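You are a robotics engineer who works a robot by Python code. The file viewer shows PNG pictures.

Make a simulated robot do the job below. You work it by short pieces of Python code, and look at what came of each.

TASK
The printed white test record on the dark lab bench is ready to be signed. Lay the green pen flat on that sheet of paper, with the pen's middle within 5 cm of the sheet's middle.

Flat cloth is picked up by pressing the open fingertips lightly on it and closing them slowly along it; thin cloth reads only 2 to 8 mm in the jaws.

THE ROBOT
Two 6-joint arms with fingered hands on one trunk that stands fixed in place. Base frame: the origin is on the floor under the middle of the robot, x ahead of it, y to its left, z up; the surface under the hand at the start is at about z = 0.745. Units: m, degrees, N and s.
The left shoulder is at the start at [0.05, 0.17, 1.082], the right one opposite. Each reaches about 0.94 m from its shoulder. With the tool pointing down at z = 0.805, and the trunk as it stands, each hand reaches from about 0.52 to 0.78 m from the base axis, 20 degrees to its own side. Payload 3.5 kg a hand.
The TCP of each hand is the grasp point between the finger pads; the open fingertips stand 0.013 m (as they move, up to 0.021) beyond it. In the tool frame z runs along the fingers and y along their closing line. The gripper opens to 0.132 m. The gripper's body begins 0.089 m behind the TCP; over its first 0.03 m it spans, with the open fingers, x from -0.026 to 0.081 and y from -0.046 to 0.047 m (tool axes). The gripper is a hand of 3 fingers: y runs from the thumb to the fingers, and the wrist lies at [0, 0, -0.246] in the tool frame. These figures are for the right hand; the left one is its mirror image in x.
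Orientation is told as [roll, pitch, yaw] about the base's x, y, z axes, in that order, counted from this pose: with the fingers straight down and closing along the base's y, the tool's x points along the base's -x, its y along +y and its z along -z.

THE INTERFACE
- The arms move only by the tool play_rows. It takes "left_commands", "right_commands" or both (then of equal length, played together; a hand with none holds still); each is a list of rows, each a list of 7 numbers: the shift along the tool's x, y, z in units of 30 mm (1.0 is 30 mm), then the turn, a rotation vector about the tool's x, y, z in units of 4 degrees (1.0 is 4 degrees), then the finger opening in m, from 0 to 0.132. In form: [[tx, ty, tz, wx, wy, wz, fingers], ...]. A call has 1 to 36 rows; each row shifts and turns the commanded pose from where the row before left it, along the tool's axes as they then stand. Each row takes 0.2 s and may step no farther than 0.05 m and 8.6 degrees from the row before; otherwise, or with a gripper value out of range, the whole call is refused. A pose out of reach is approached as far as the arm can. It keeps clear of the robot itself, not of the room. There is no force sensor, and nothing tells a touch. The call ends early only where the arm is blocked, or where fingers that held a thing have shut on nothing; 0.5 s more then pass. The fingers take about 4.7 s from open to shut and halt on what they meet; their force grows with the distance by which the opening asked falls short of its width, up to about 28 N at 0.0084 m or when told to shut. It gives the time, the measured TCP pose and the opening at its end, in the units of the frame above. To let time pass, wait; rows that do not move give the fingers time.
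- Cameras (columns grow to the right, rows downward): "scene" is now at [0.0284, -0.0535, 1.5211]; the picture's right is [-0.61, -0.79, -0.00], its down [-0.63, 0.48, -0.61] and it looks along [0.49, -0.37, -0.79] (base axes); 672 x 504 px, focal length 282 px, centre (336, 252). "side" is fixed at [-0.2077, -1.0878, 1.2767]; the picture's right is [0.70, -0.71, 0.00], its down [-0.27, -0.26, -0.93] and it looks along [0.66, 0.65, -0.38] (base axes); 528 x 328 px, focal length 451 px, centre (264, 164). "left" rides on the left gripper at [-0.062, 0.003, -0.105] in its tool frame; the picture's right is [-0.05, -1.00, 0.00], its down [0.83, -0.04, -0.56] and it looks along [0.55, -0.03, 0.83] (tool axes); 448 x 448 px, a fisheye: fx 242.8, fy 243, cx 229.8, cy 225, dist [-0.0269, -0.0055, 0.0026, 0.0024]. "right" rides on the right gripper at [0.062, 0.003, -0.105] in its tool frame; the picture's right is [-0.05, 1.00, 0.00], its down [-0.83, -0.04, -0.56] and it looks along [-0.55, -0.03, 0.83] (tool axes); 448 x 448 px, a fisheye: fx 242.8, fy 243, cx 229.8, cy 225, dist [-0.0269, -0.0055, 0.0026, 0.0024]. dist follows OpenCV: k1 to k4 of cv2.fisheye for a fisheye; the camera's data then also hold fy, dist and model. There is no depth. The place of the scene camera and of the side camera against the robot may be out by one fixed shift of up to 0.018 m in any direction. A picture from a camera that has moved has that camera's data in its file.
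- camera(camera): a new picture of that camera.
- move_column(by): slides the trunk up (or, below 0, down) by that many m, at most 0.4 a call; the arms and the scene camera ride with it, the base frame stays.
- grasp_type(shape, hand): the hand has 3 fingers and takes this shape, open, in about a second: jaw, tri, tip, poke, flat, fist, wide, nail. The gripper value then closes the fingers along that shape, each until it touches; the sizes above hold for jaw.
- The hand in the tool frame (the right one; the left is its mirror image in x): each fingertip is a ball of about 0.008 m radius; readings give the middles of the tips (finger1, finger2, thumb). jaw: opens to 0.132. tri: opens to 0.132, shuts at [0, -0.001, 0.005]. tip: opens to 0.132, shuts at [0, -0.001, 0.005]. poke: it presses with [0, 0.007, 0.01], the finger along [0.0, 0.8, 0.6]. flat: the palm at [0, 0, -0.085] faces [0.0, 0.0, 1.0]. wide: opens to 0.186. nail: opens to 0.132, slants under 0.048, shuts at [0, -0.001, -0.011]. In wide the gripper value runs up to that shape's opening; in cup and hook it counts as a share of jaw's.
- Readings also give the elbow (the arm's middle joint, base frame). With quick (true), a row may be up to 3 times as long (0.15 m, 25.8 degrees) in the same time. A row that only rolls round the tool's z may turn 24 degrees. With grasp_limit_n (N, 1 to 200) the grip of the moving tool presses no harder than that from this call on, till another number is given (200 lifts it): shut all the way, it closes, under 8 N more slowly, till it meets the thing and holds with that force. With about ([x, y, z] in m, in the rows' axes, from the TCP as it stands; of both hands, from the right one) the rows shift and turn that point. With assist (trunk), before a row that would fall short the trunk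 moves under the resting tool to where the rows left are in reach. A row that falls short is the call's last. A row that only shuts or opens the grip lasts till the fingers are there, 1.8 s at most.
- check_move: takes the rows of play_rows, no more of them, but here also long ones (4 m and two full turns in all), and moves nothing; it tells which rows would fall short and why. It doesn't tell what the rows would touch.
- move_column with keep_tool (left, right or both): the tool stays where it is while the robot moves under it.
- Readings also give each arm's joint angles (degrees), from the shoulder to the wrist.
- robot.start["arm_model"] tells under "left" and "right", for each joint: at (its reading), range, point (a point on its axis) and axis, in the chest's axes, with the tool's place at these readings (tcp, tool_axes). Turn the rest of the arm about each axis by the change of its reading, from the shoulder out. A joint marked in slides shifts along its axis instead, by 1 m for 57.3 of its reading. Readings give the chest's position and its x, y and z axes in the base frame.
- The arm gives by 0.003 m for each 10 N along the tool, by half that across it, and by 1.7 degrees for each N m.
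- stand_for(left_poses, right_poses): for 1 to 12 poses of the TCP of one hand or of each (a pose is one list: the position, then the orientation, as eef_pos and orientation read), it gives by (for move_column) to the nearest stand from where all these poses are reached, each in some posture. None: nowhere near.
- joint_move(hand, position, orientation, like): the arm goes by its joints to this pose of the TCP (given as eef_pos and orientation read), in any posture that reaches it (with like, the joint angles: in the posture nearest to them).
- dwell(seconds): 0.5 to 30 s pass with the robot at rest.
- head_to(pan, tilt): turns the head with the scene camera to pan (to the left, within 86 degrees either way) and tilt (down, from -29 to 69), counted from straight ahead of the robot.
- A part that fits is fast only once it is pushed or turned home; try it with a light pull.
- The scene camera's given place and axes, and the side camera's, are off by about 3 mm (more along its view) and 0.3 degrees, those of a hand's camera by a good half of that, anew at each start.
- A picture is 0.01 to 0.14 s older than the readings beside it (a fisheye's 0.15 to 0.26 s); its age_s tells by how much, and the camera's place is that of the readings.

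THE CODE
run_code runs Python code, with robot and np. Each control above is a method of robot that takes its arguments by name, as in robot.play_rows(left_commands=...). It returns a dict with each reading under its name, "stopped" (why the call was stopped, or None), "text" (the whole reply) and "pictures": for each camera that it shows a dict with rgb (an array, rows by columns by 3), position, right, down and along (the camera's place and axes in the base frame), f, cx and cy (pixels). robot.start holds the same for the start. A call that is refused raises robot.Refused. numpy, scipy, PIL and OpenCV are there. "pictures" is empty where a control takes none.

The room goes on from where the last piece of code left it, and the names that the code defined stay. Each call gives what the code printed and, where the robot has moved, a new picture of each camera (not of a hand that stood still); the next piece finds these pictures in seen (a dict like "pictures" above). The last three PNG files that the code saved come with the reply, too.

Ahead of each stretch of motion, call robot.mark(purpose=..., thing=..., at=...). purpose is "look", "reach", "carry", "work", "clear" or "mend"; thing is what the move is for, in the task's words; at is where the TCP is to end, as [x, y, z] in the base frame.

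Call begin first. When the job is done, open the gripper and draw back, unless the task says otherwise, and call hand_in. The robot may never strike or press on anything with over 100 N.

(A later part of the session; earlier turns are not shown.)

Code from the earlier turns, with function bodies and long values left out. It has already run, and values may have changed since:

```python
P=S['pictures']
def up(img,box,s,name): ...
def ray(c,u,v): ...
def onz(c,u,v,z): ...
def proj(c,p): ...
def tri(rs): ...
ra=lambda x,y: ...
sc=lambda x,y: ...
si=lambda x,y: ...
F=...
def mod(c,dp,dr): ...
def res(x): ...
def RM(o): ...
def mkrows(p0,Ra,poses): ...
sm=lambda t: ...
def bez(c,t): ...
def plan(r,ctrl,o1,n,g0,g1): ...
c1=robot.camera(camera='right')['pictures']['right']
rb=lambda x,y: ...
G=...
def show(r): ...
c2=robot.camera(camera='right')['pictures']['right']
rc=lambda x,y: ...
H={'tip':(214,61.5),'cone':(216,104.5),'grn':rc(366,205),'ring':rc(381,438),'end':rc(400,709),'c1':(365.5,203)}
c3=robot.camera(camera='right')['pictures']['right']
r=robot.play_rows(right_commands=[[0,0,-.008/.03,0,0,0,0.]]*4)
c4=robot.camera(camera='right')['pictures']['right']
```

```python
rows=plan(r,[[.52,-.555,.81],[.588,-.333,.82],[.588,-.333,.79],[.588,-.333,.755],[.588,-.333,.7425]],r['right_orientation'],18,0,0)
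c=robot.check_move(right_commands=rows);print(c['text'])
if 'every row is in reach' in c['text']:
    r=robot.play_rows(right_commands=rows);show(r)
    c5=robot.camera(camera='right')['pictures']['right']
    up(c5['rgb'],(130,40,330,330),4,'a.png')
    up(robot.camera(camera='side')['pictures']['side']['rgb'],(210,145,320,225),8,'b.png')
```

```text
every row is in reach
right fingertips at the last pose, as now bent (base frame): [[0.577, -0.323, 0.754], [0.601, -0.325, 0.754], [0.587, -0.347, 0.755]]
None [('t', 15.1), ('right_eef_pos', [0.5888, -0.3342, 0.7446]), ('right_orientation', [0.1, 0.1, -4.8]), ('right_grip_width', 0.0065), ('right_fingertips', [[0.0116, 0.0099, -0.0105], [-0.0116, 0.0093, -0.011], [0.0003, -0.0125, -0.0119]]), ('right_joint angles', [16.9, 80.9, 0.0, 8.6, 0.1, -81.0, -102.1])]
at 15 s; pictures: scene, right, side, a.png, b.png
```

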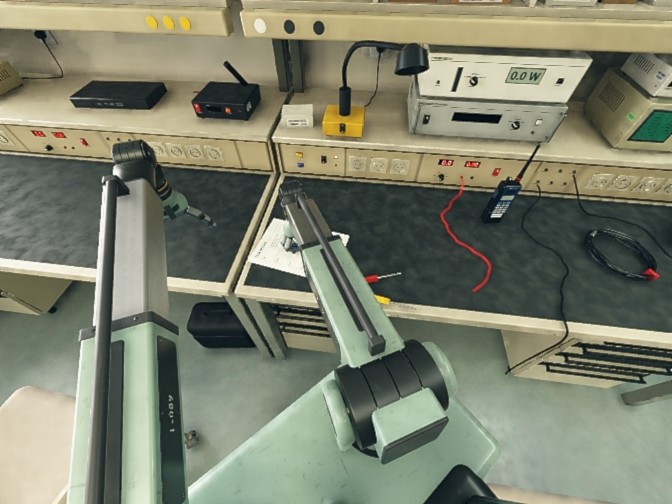

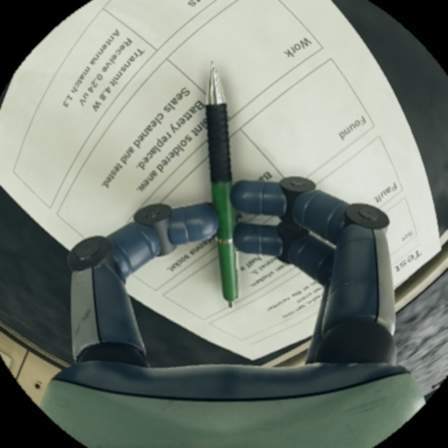

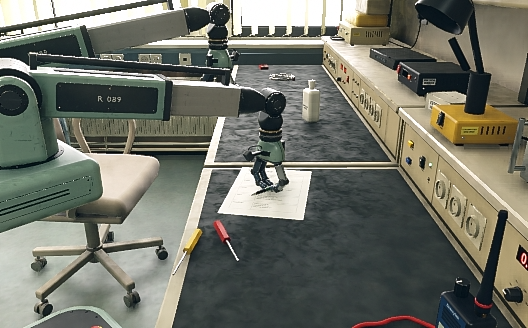

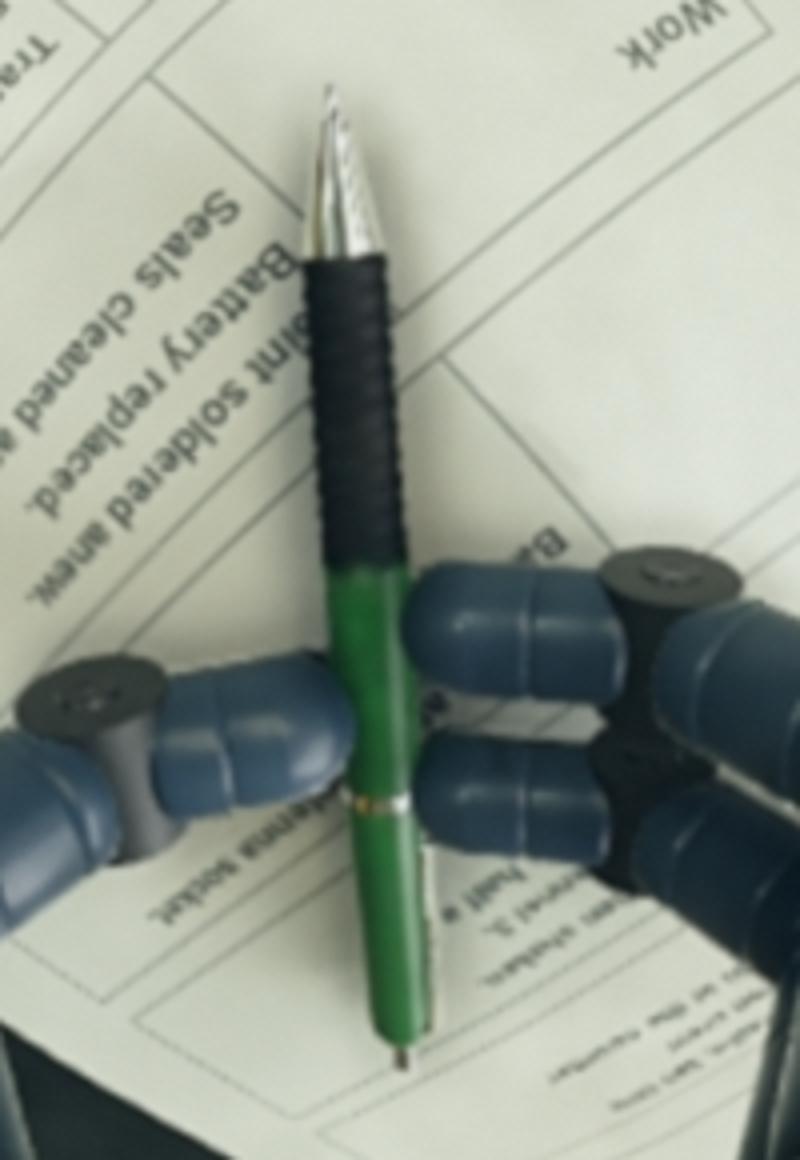

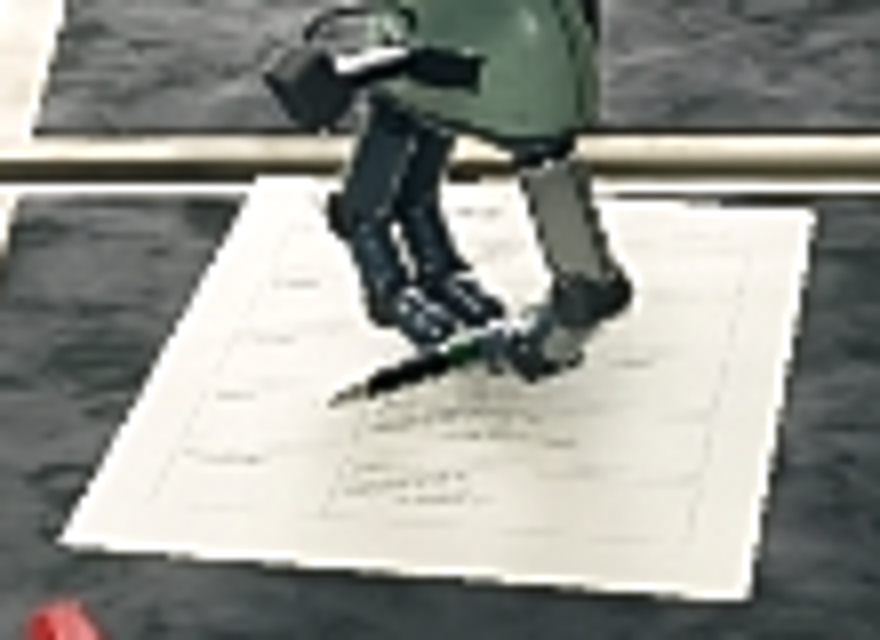

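```python
r=robot.play_rows(right_commands=[[0,0,.0018/.03,0,0,0,0.]]);show(r)
robot.mark(purpose="clear",thing="green pen",at=[0.56,-0.39,0.90])
r=robot.play_rows(right_commands=[[0,0,0,0,0,0,g] for g in(.014,.019,.024)]);show(r)
c6=robot.camera(camera='right')['pictures']['right']
up(c6['rgb'],(130,40,330,330),4,'a.png')
```

```text
None [('t', 15.6), ('right_eef_pos', [0.5881, -0.334, 0.7423]), ('right_orientation', [0.1, 0.1, -4.8]), ('right_grip_width', 0.0065), ('right_fingertips', [[0.0116, 0.0099, -0.0105], [-0.0116, 0.0093, -0.011], [0.0003, -0.0125, -0.0119]]), ('right_joint angles', [16.9, 80.7, 0.0, 8.7, 0.1, -80.8, -102.0])]
None [('t', 17.5), ('right_eef_pos', [0.5882, -0.3343, 0.7424]), ('right_orientation', [0.1, 0.1, -4.8]), ('right_grip_width', 0.0245), ('right_fingertips', [[0.0121, 0.0192, -0.0111], [-0.0124, 0.0202, -0.0114], [0.0004, -0.0217, -0.012]]), ('right_joint angles', [16.9, 80.7, 0.0, 8.7, 0.1, -80.8, -102.1])]
at 18 s; pictures: scene, right, side, a.png
```

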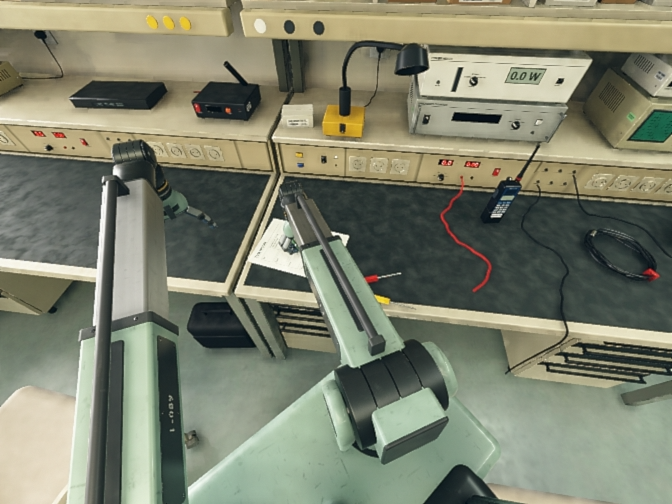

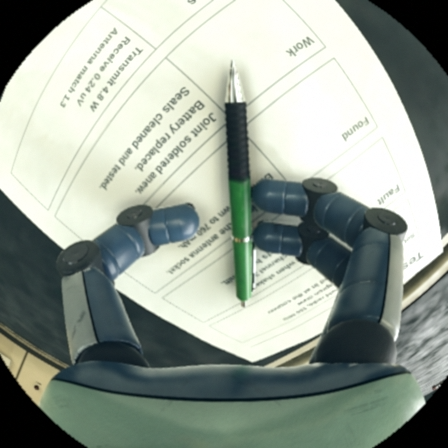

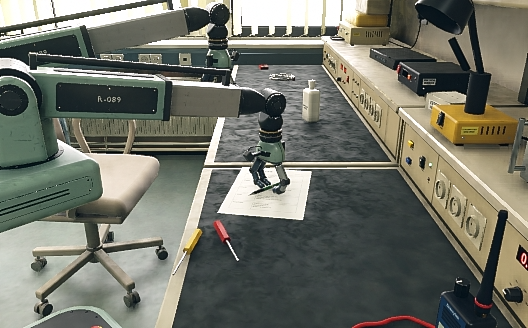

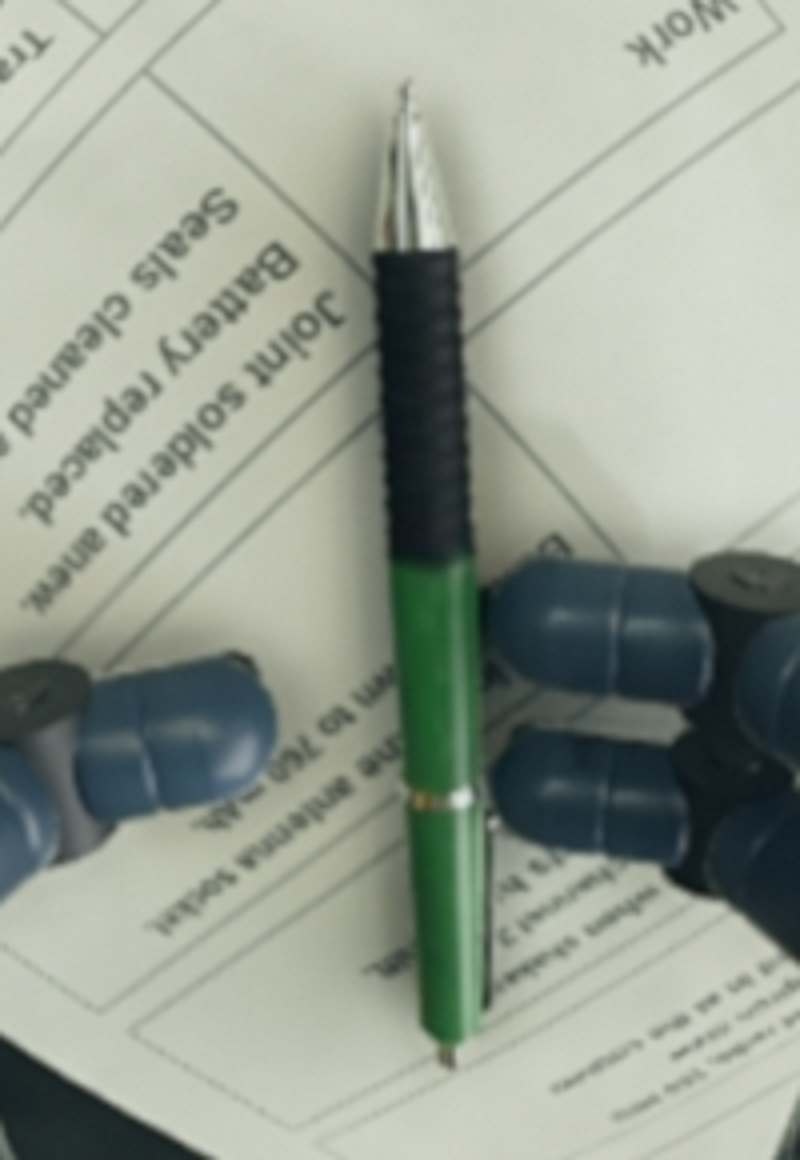

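```python
robot.mark(purpose="clear",thing="green pen",at=[0.53,-0.40,0.90])
p0=np.array(r['right_eef_pos']);Rr=RM(r['right_orientation']);yv=Rr[:,1]
ps=[(p0+yv*.002+[0,0,.0005],Rr,.029),(p0+yv*.004+[0,0,.0012],Rr,.032)]
pa=ps[-1][0];n=16
for i in range(1,n+1):
    q=bez([pa,pa+[0,0,.09],[.56,-.365,.89],[.53,-.40,.90]],sm(i/n))
    ps.append((q,Rr,.032 if i<3 else .032+.1*(i-2)/(n-2)))
rows=mkrows(p0,Rr,ps)
rows=[w[:6]+[min(w[6],.132)] for w in rows]
c=robot.check_move(right_commands=rows);print(c['text'])
if 'every row is in reach' in c['text']:
    r=robot.play_rows(right_commands=rows);show(r)
    E={k:robot.camera(camera=k)['pictures'][k] for k in('right','side','scene','left')}
    up(E['right']['rgb'],(150,90,420,360),4,'a.png')
    up(E['side']['rgb'],(200,150,370,270),5,'b.png')
    up(E['scene']['rgb'],(230,190,410,310),5,'c.png')
```

```text
every row is in reach
right fingertips at the last pose, as now bent (base frame): [[0.519, -0.378, 0.91], [0.543, -0.38, 0.91], [0.528, -0.421, 0.911]]
None [('t', 22.0), ('right_eef_pos', [0.5295, -0.3999, 0.8993]), ('right_orientation', [0.1, 0.1, -4.8]), ('right_grip_width', 0.1313), ('right_fingertips', [[0.0116, 0.0734, 0.0053], [-0.0122, 0.074, 0.005], [0.0002, -0.0748, 0.0044]]), ('right_joint angles', [25.6, 96.9, 0.0, 6.6, 0.1, -97.0, -110.7])]
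at 22 s; pictures: scene, right, side, a.png, b.png, c.png
```

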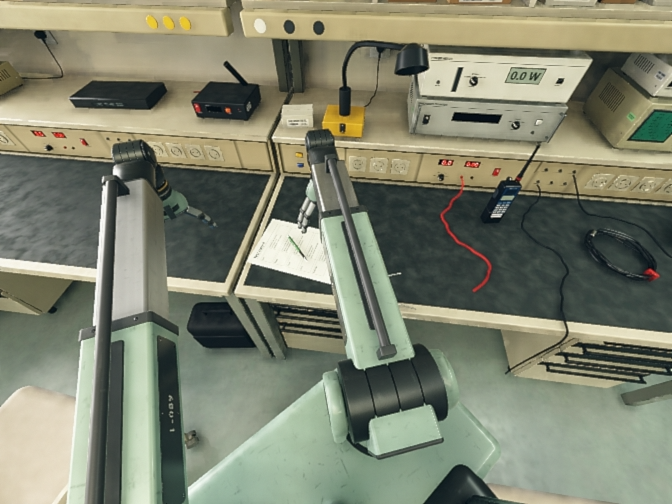

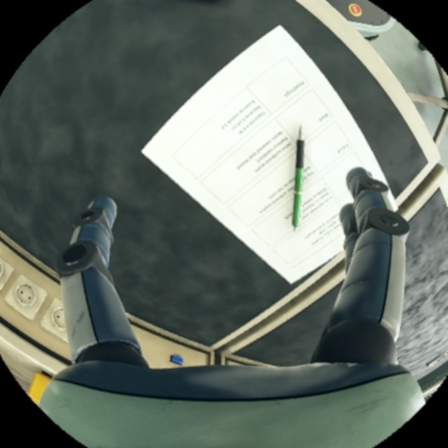

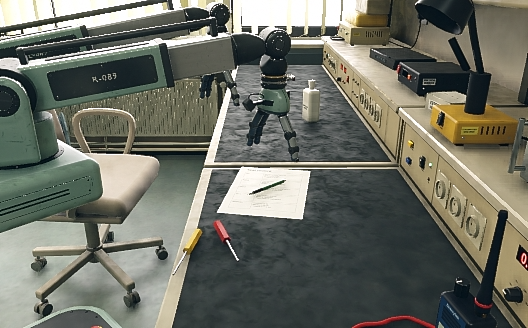

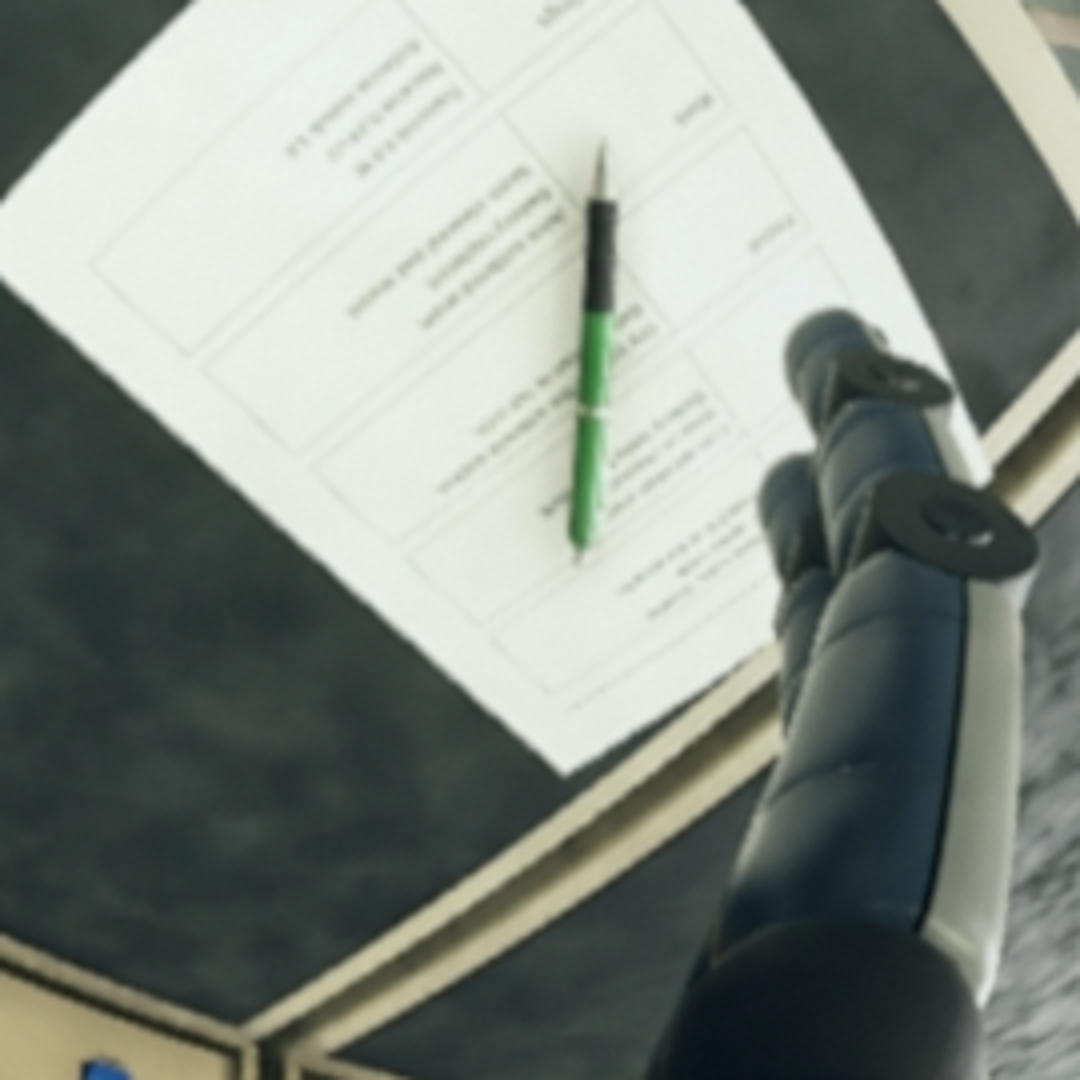

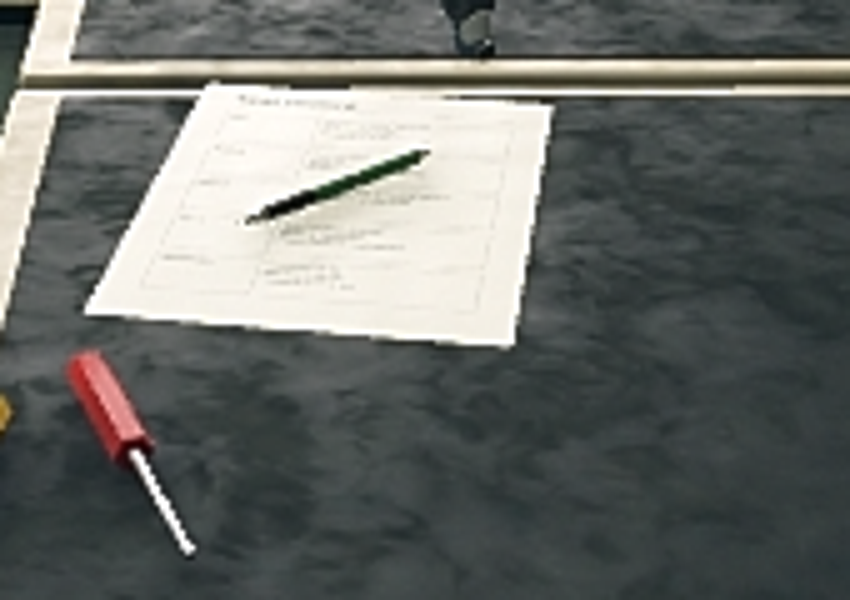

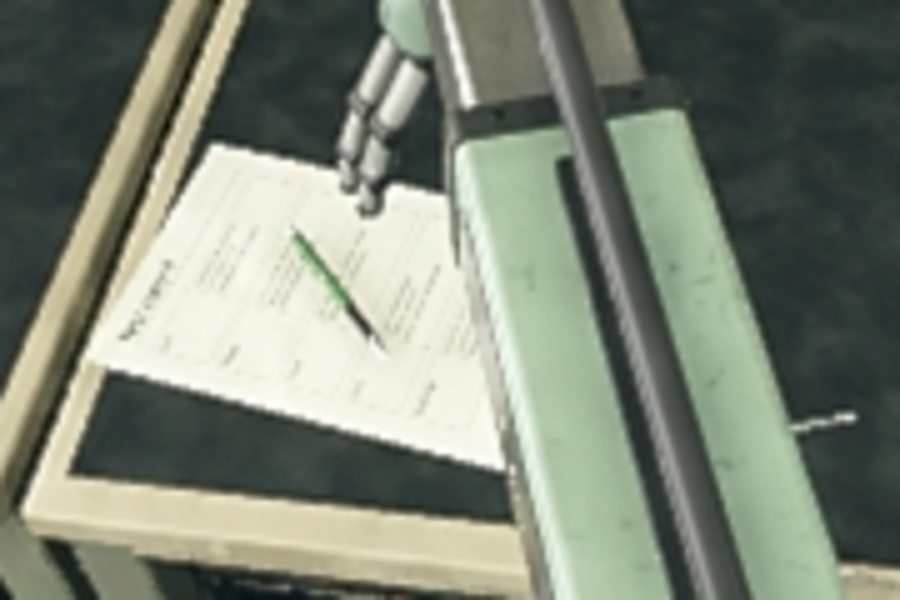

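```python
import time
rd=lambda x,y:(150+(x+.5)/4-.5,90+(y+.5)/4-.5)
c=E['right']
pm=(onz(c,*rd(603,137),.749)+onz(c,*rd(577,565),.749))/2
smid=(onz(c,280,25,.744)+onz(c,*rd(566,776),.744))/2
print(pm,smid,np.linalg.norm((pm-smid)[:2]))
c=E['side']
new=np.mean([onz(c,*si(*q),.751) for q in[(513,347),(84,312),(207,83),(553,104)]],0)
old=np.mean([onz(c,*F[k]['side'],.751) for k in('c1','c2','c3','c4')],0)
pm2=(onz(c,*si(245,221),.756)+onz(c,*si(431,151),.756))/2
print('sheet shift',new-old,'pen off',pm2-new)
time.sleep(2)
def gc(im):
    a=im[100:260,270:330].astype(int);m=(a[...,1]-a[...,0]>35)&(a[...,1]-a[...,2]>35);return np.argwhere(m).mean(0)
print(gc(E['right']['rgb']),gc(robot.camera(camera='right')['pictures']['right']['rgb']))
```

```text
[ 0.5888 -0.3262  0.749 ] [ 0.5869 -0.3307  0.744 ] 0.0049195807871278115
sheet shift [0.001  0.0036 0.    ] pen off [0.0045 0.0045 0.005 ]
[95.0571 27.454 ] [94.8361 27.4754]
at 22 s; pictures: none, as the robot has not moved
```

Request:
hand_in()

```text
Handed in.
```

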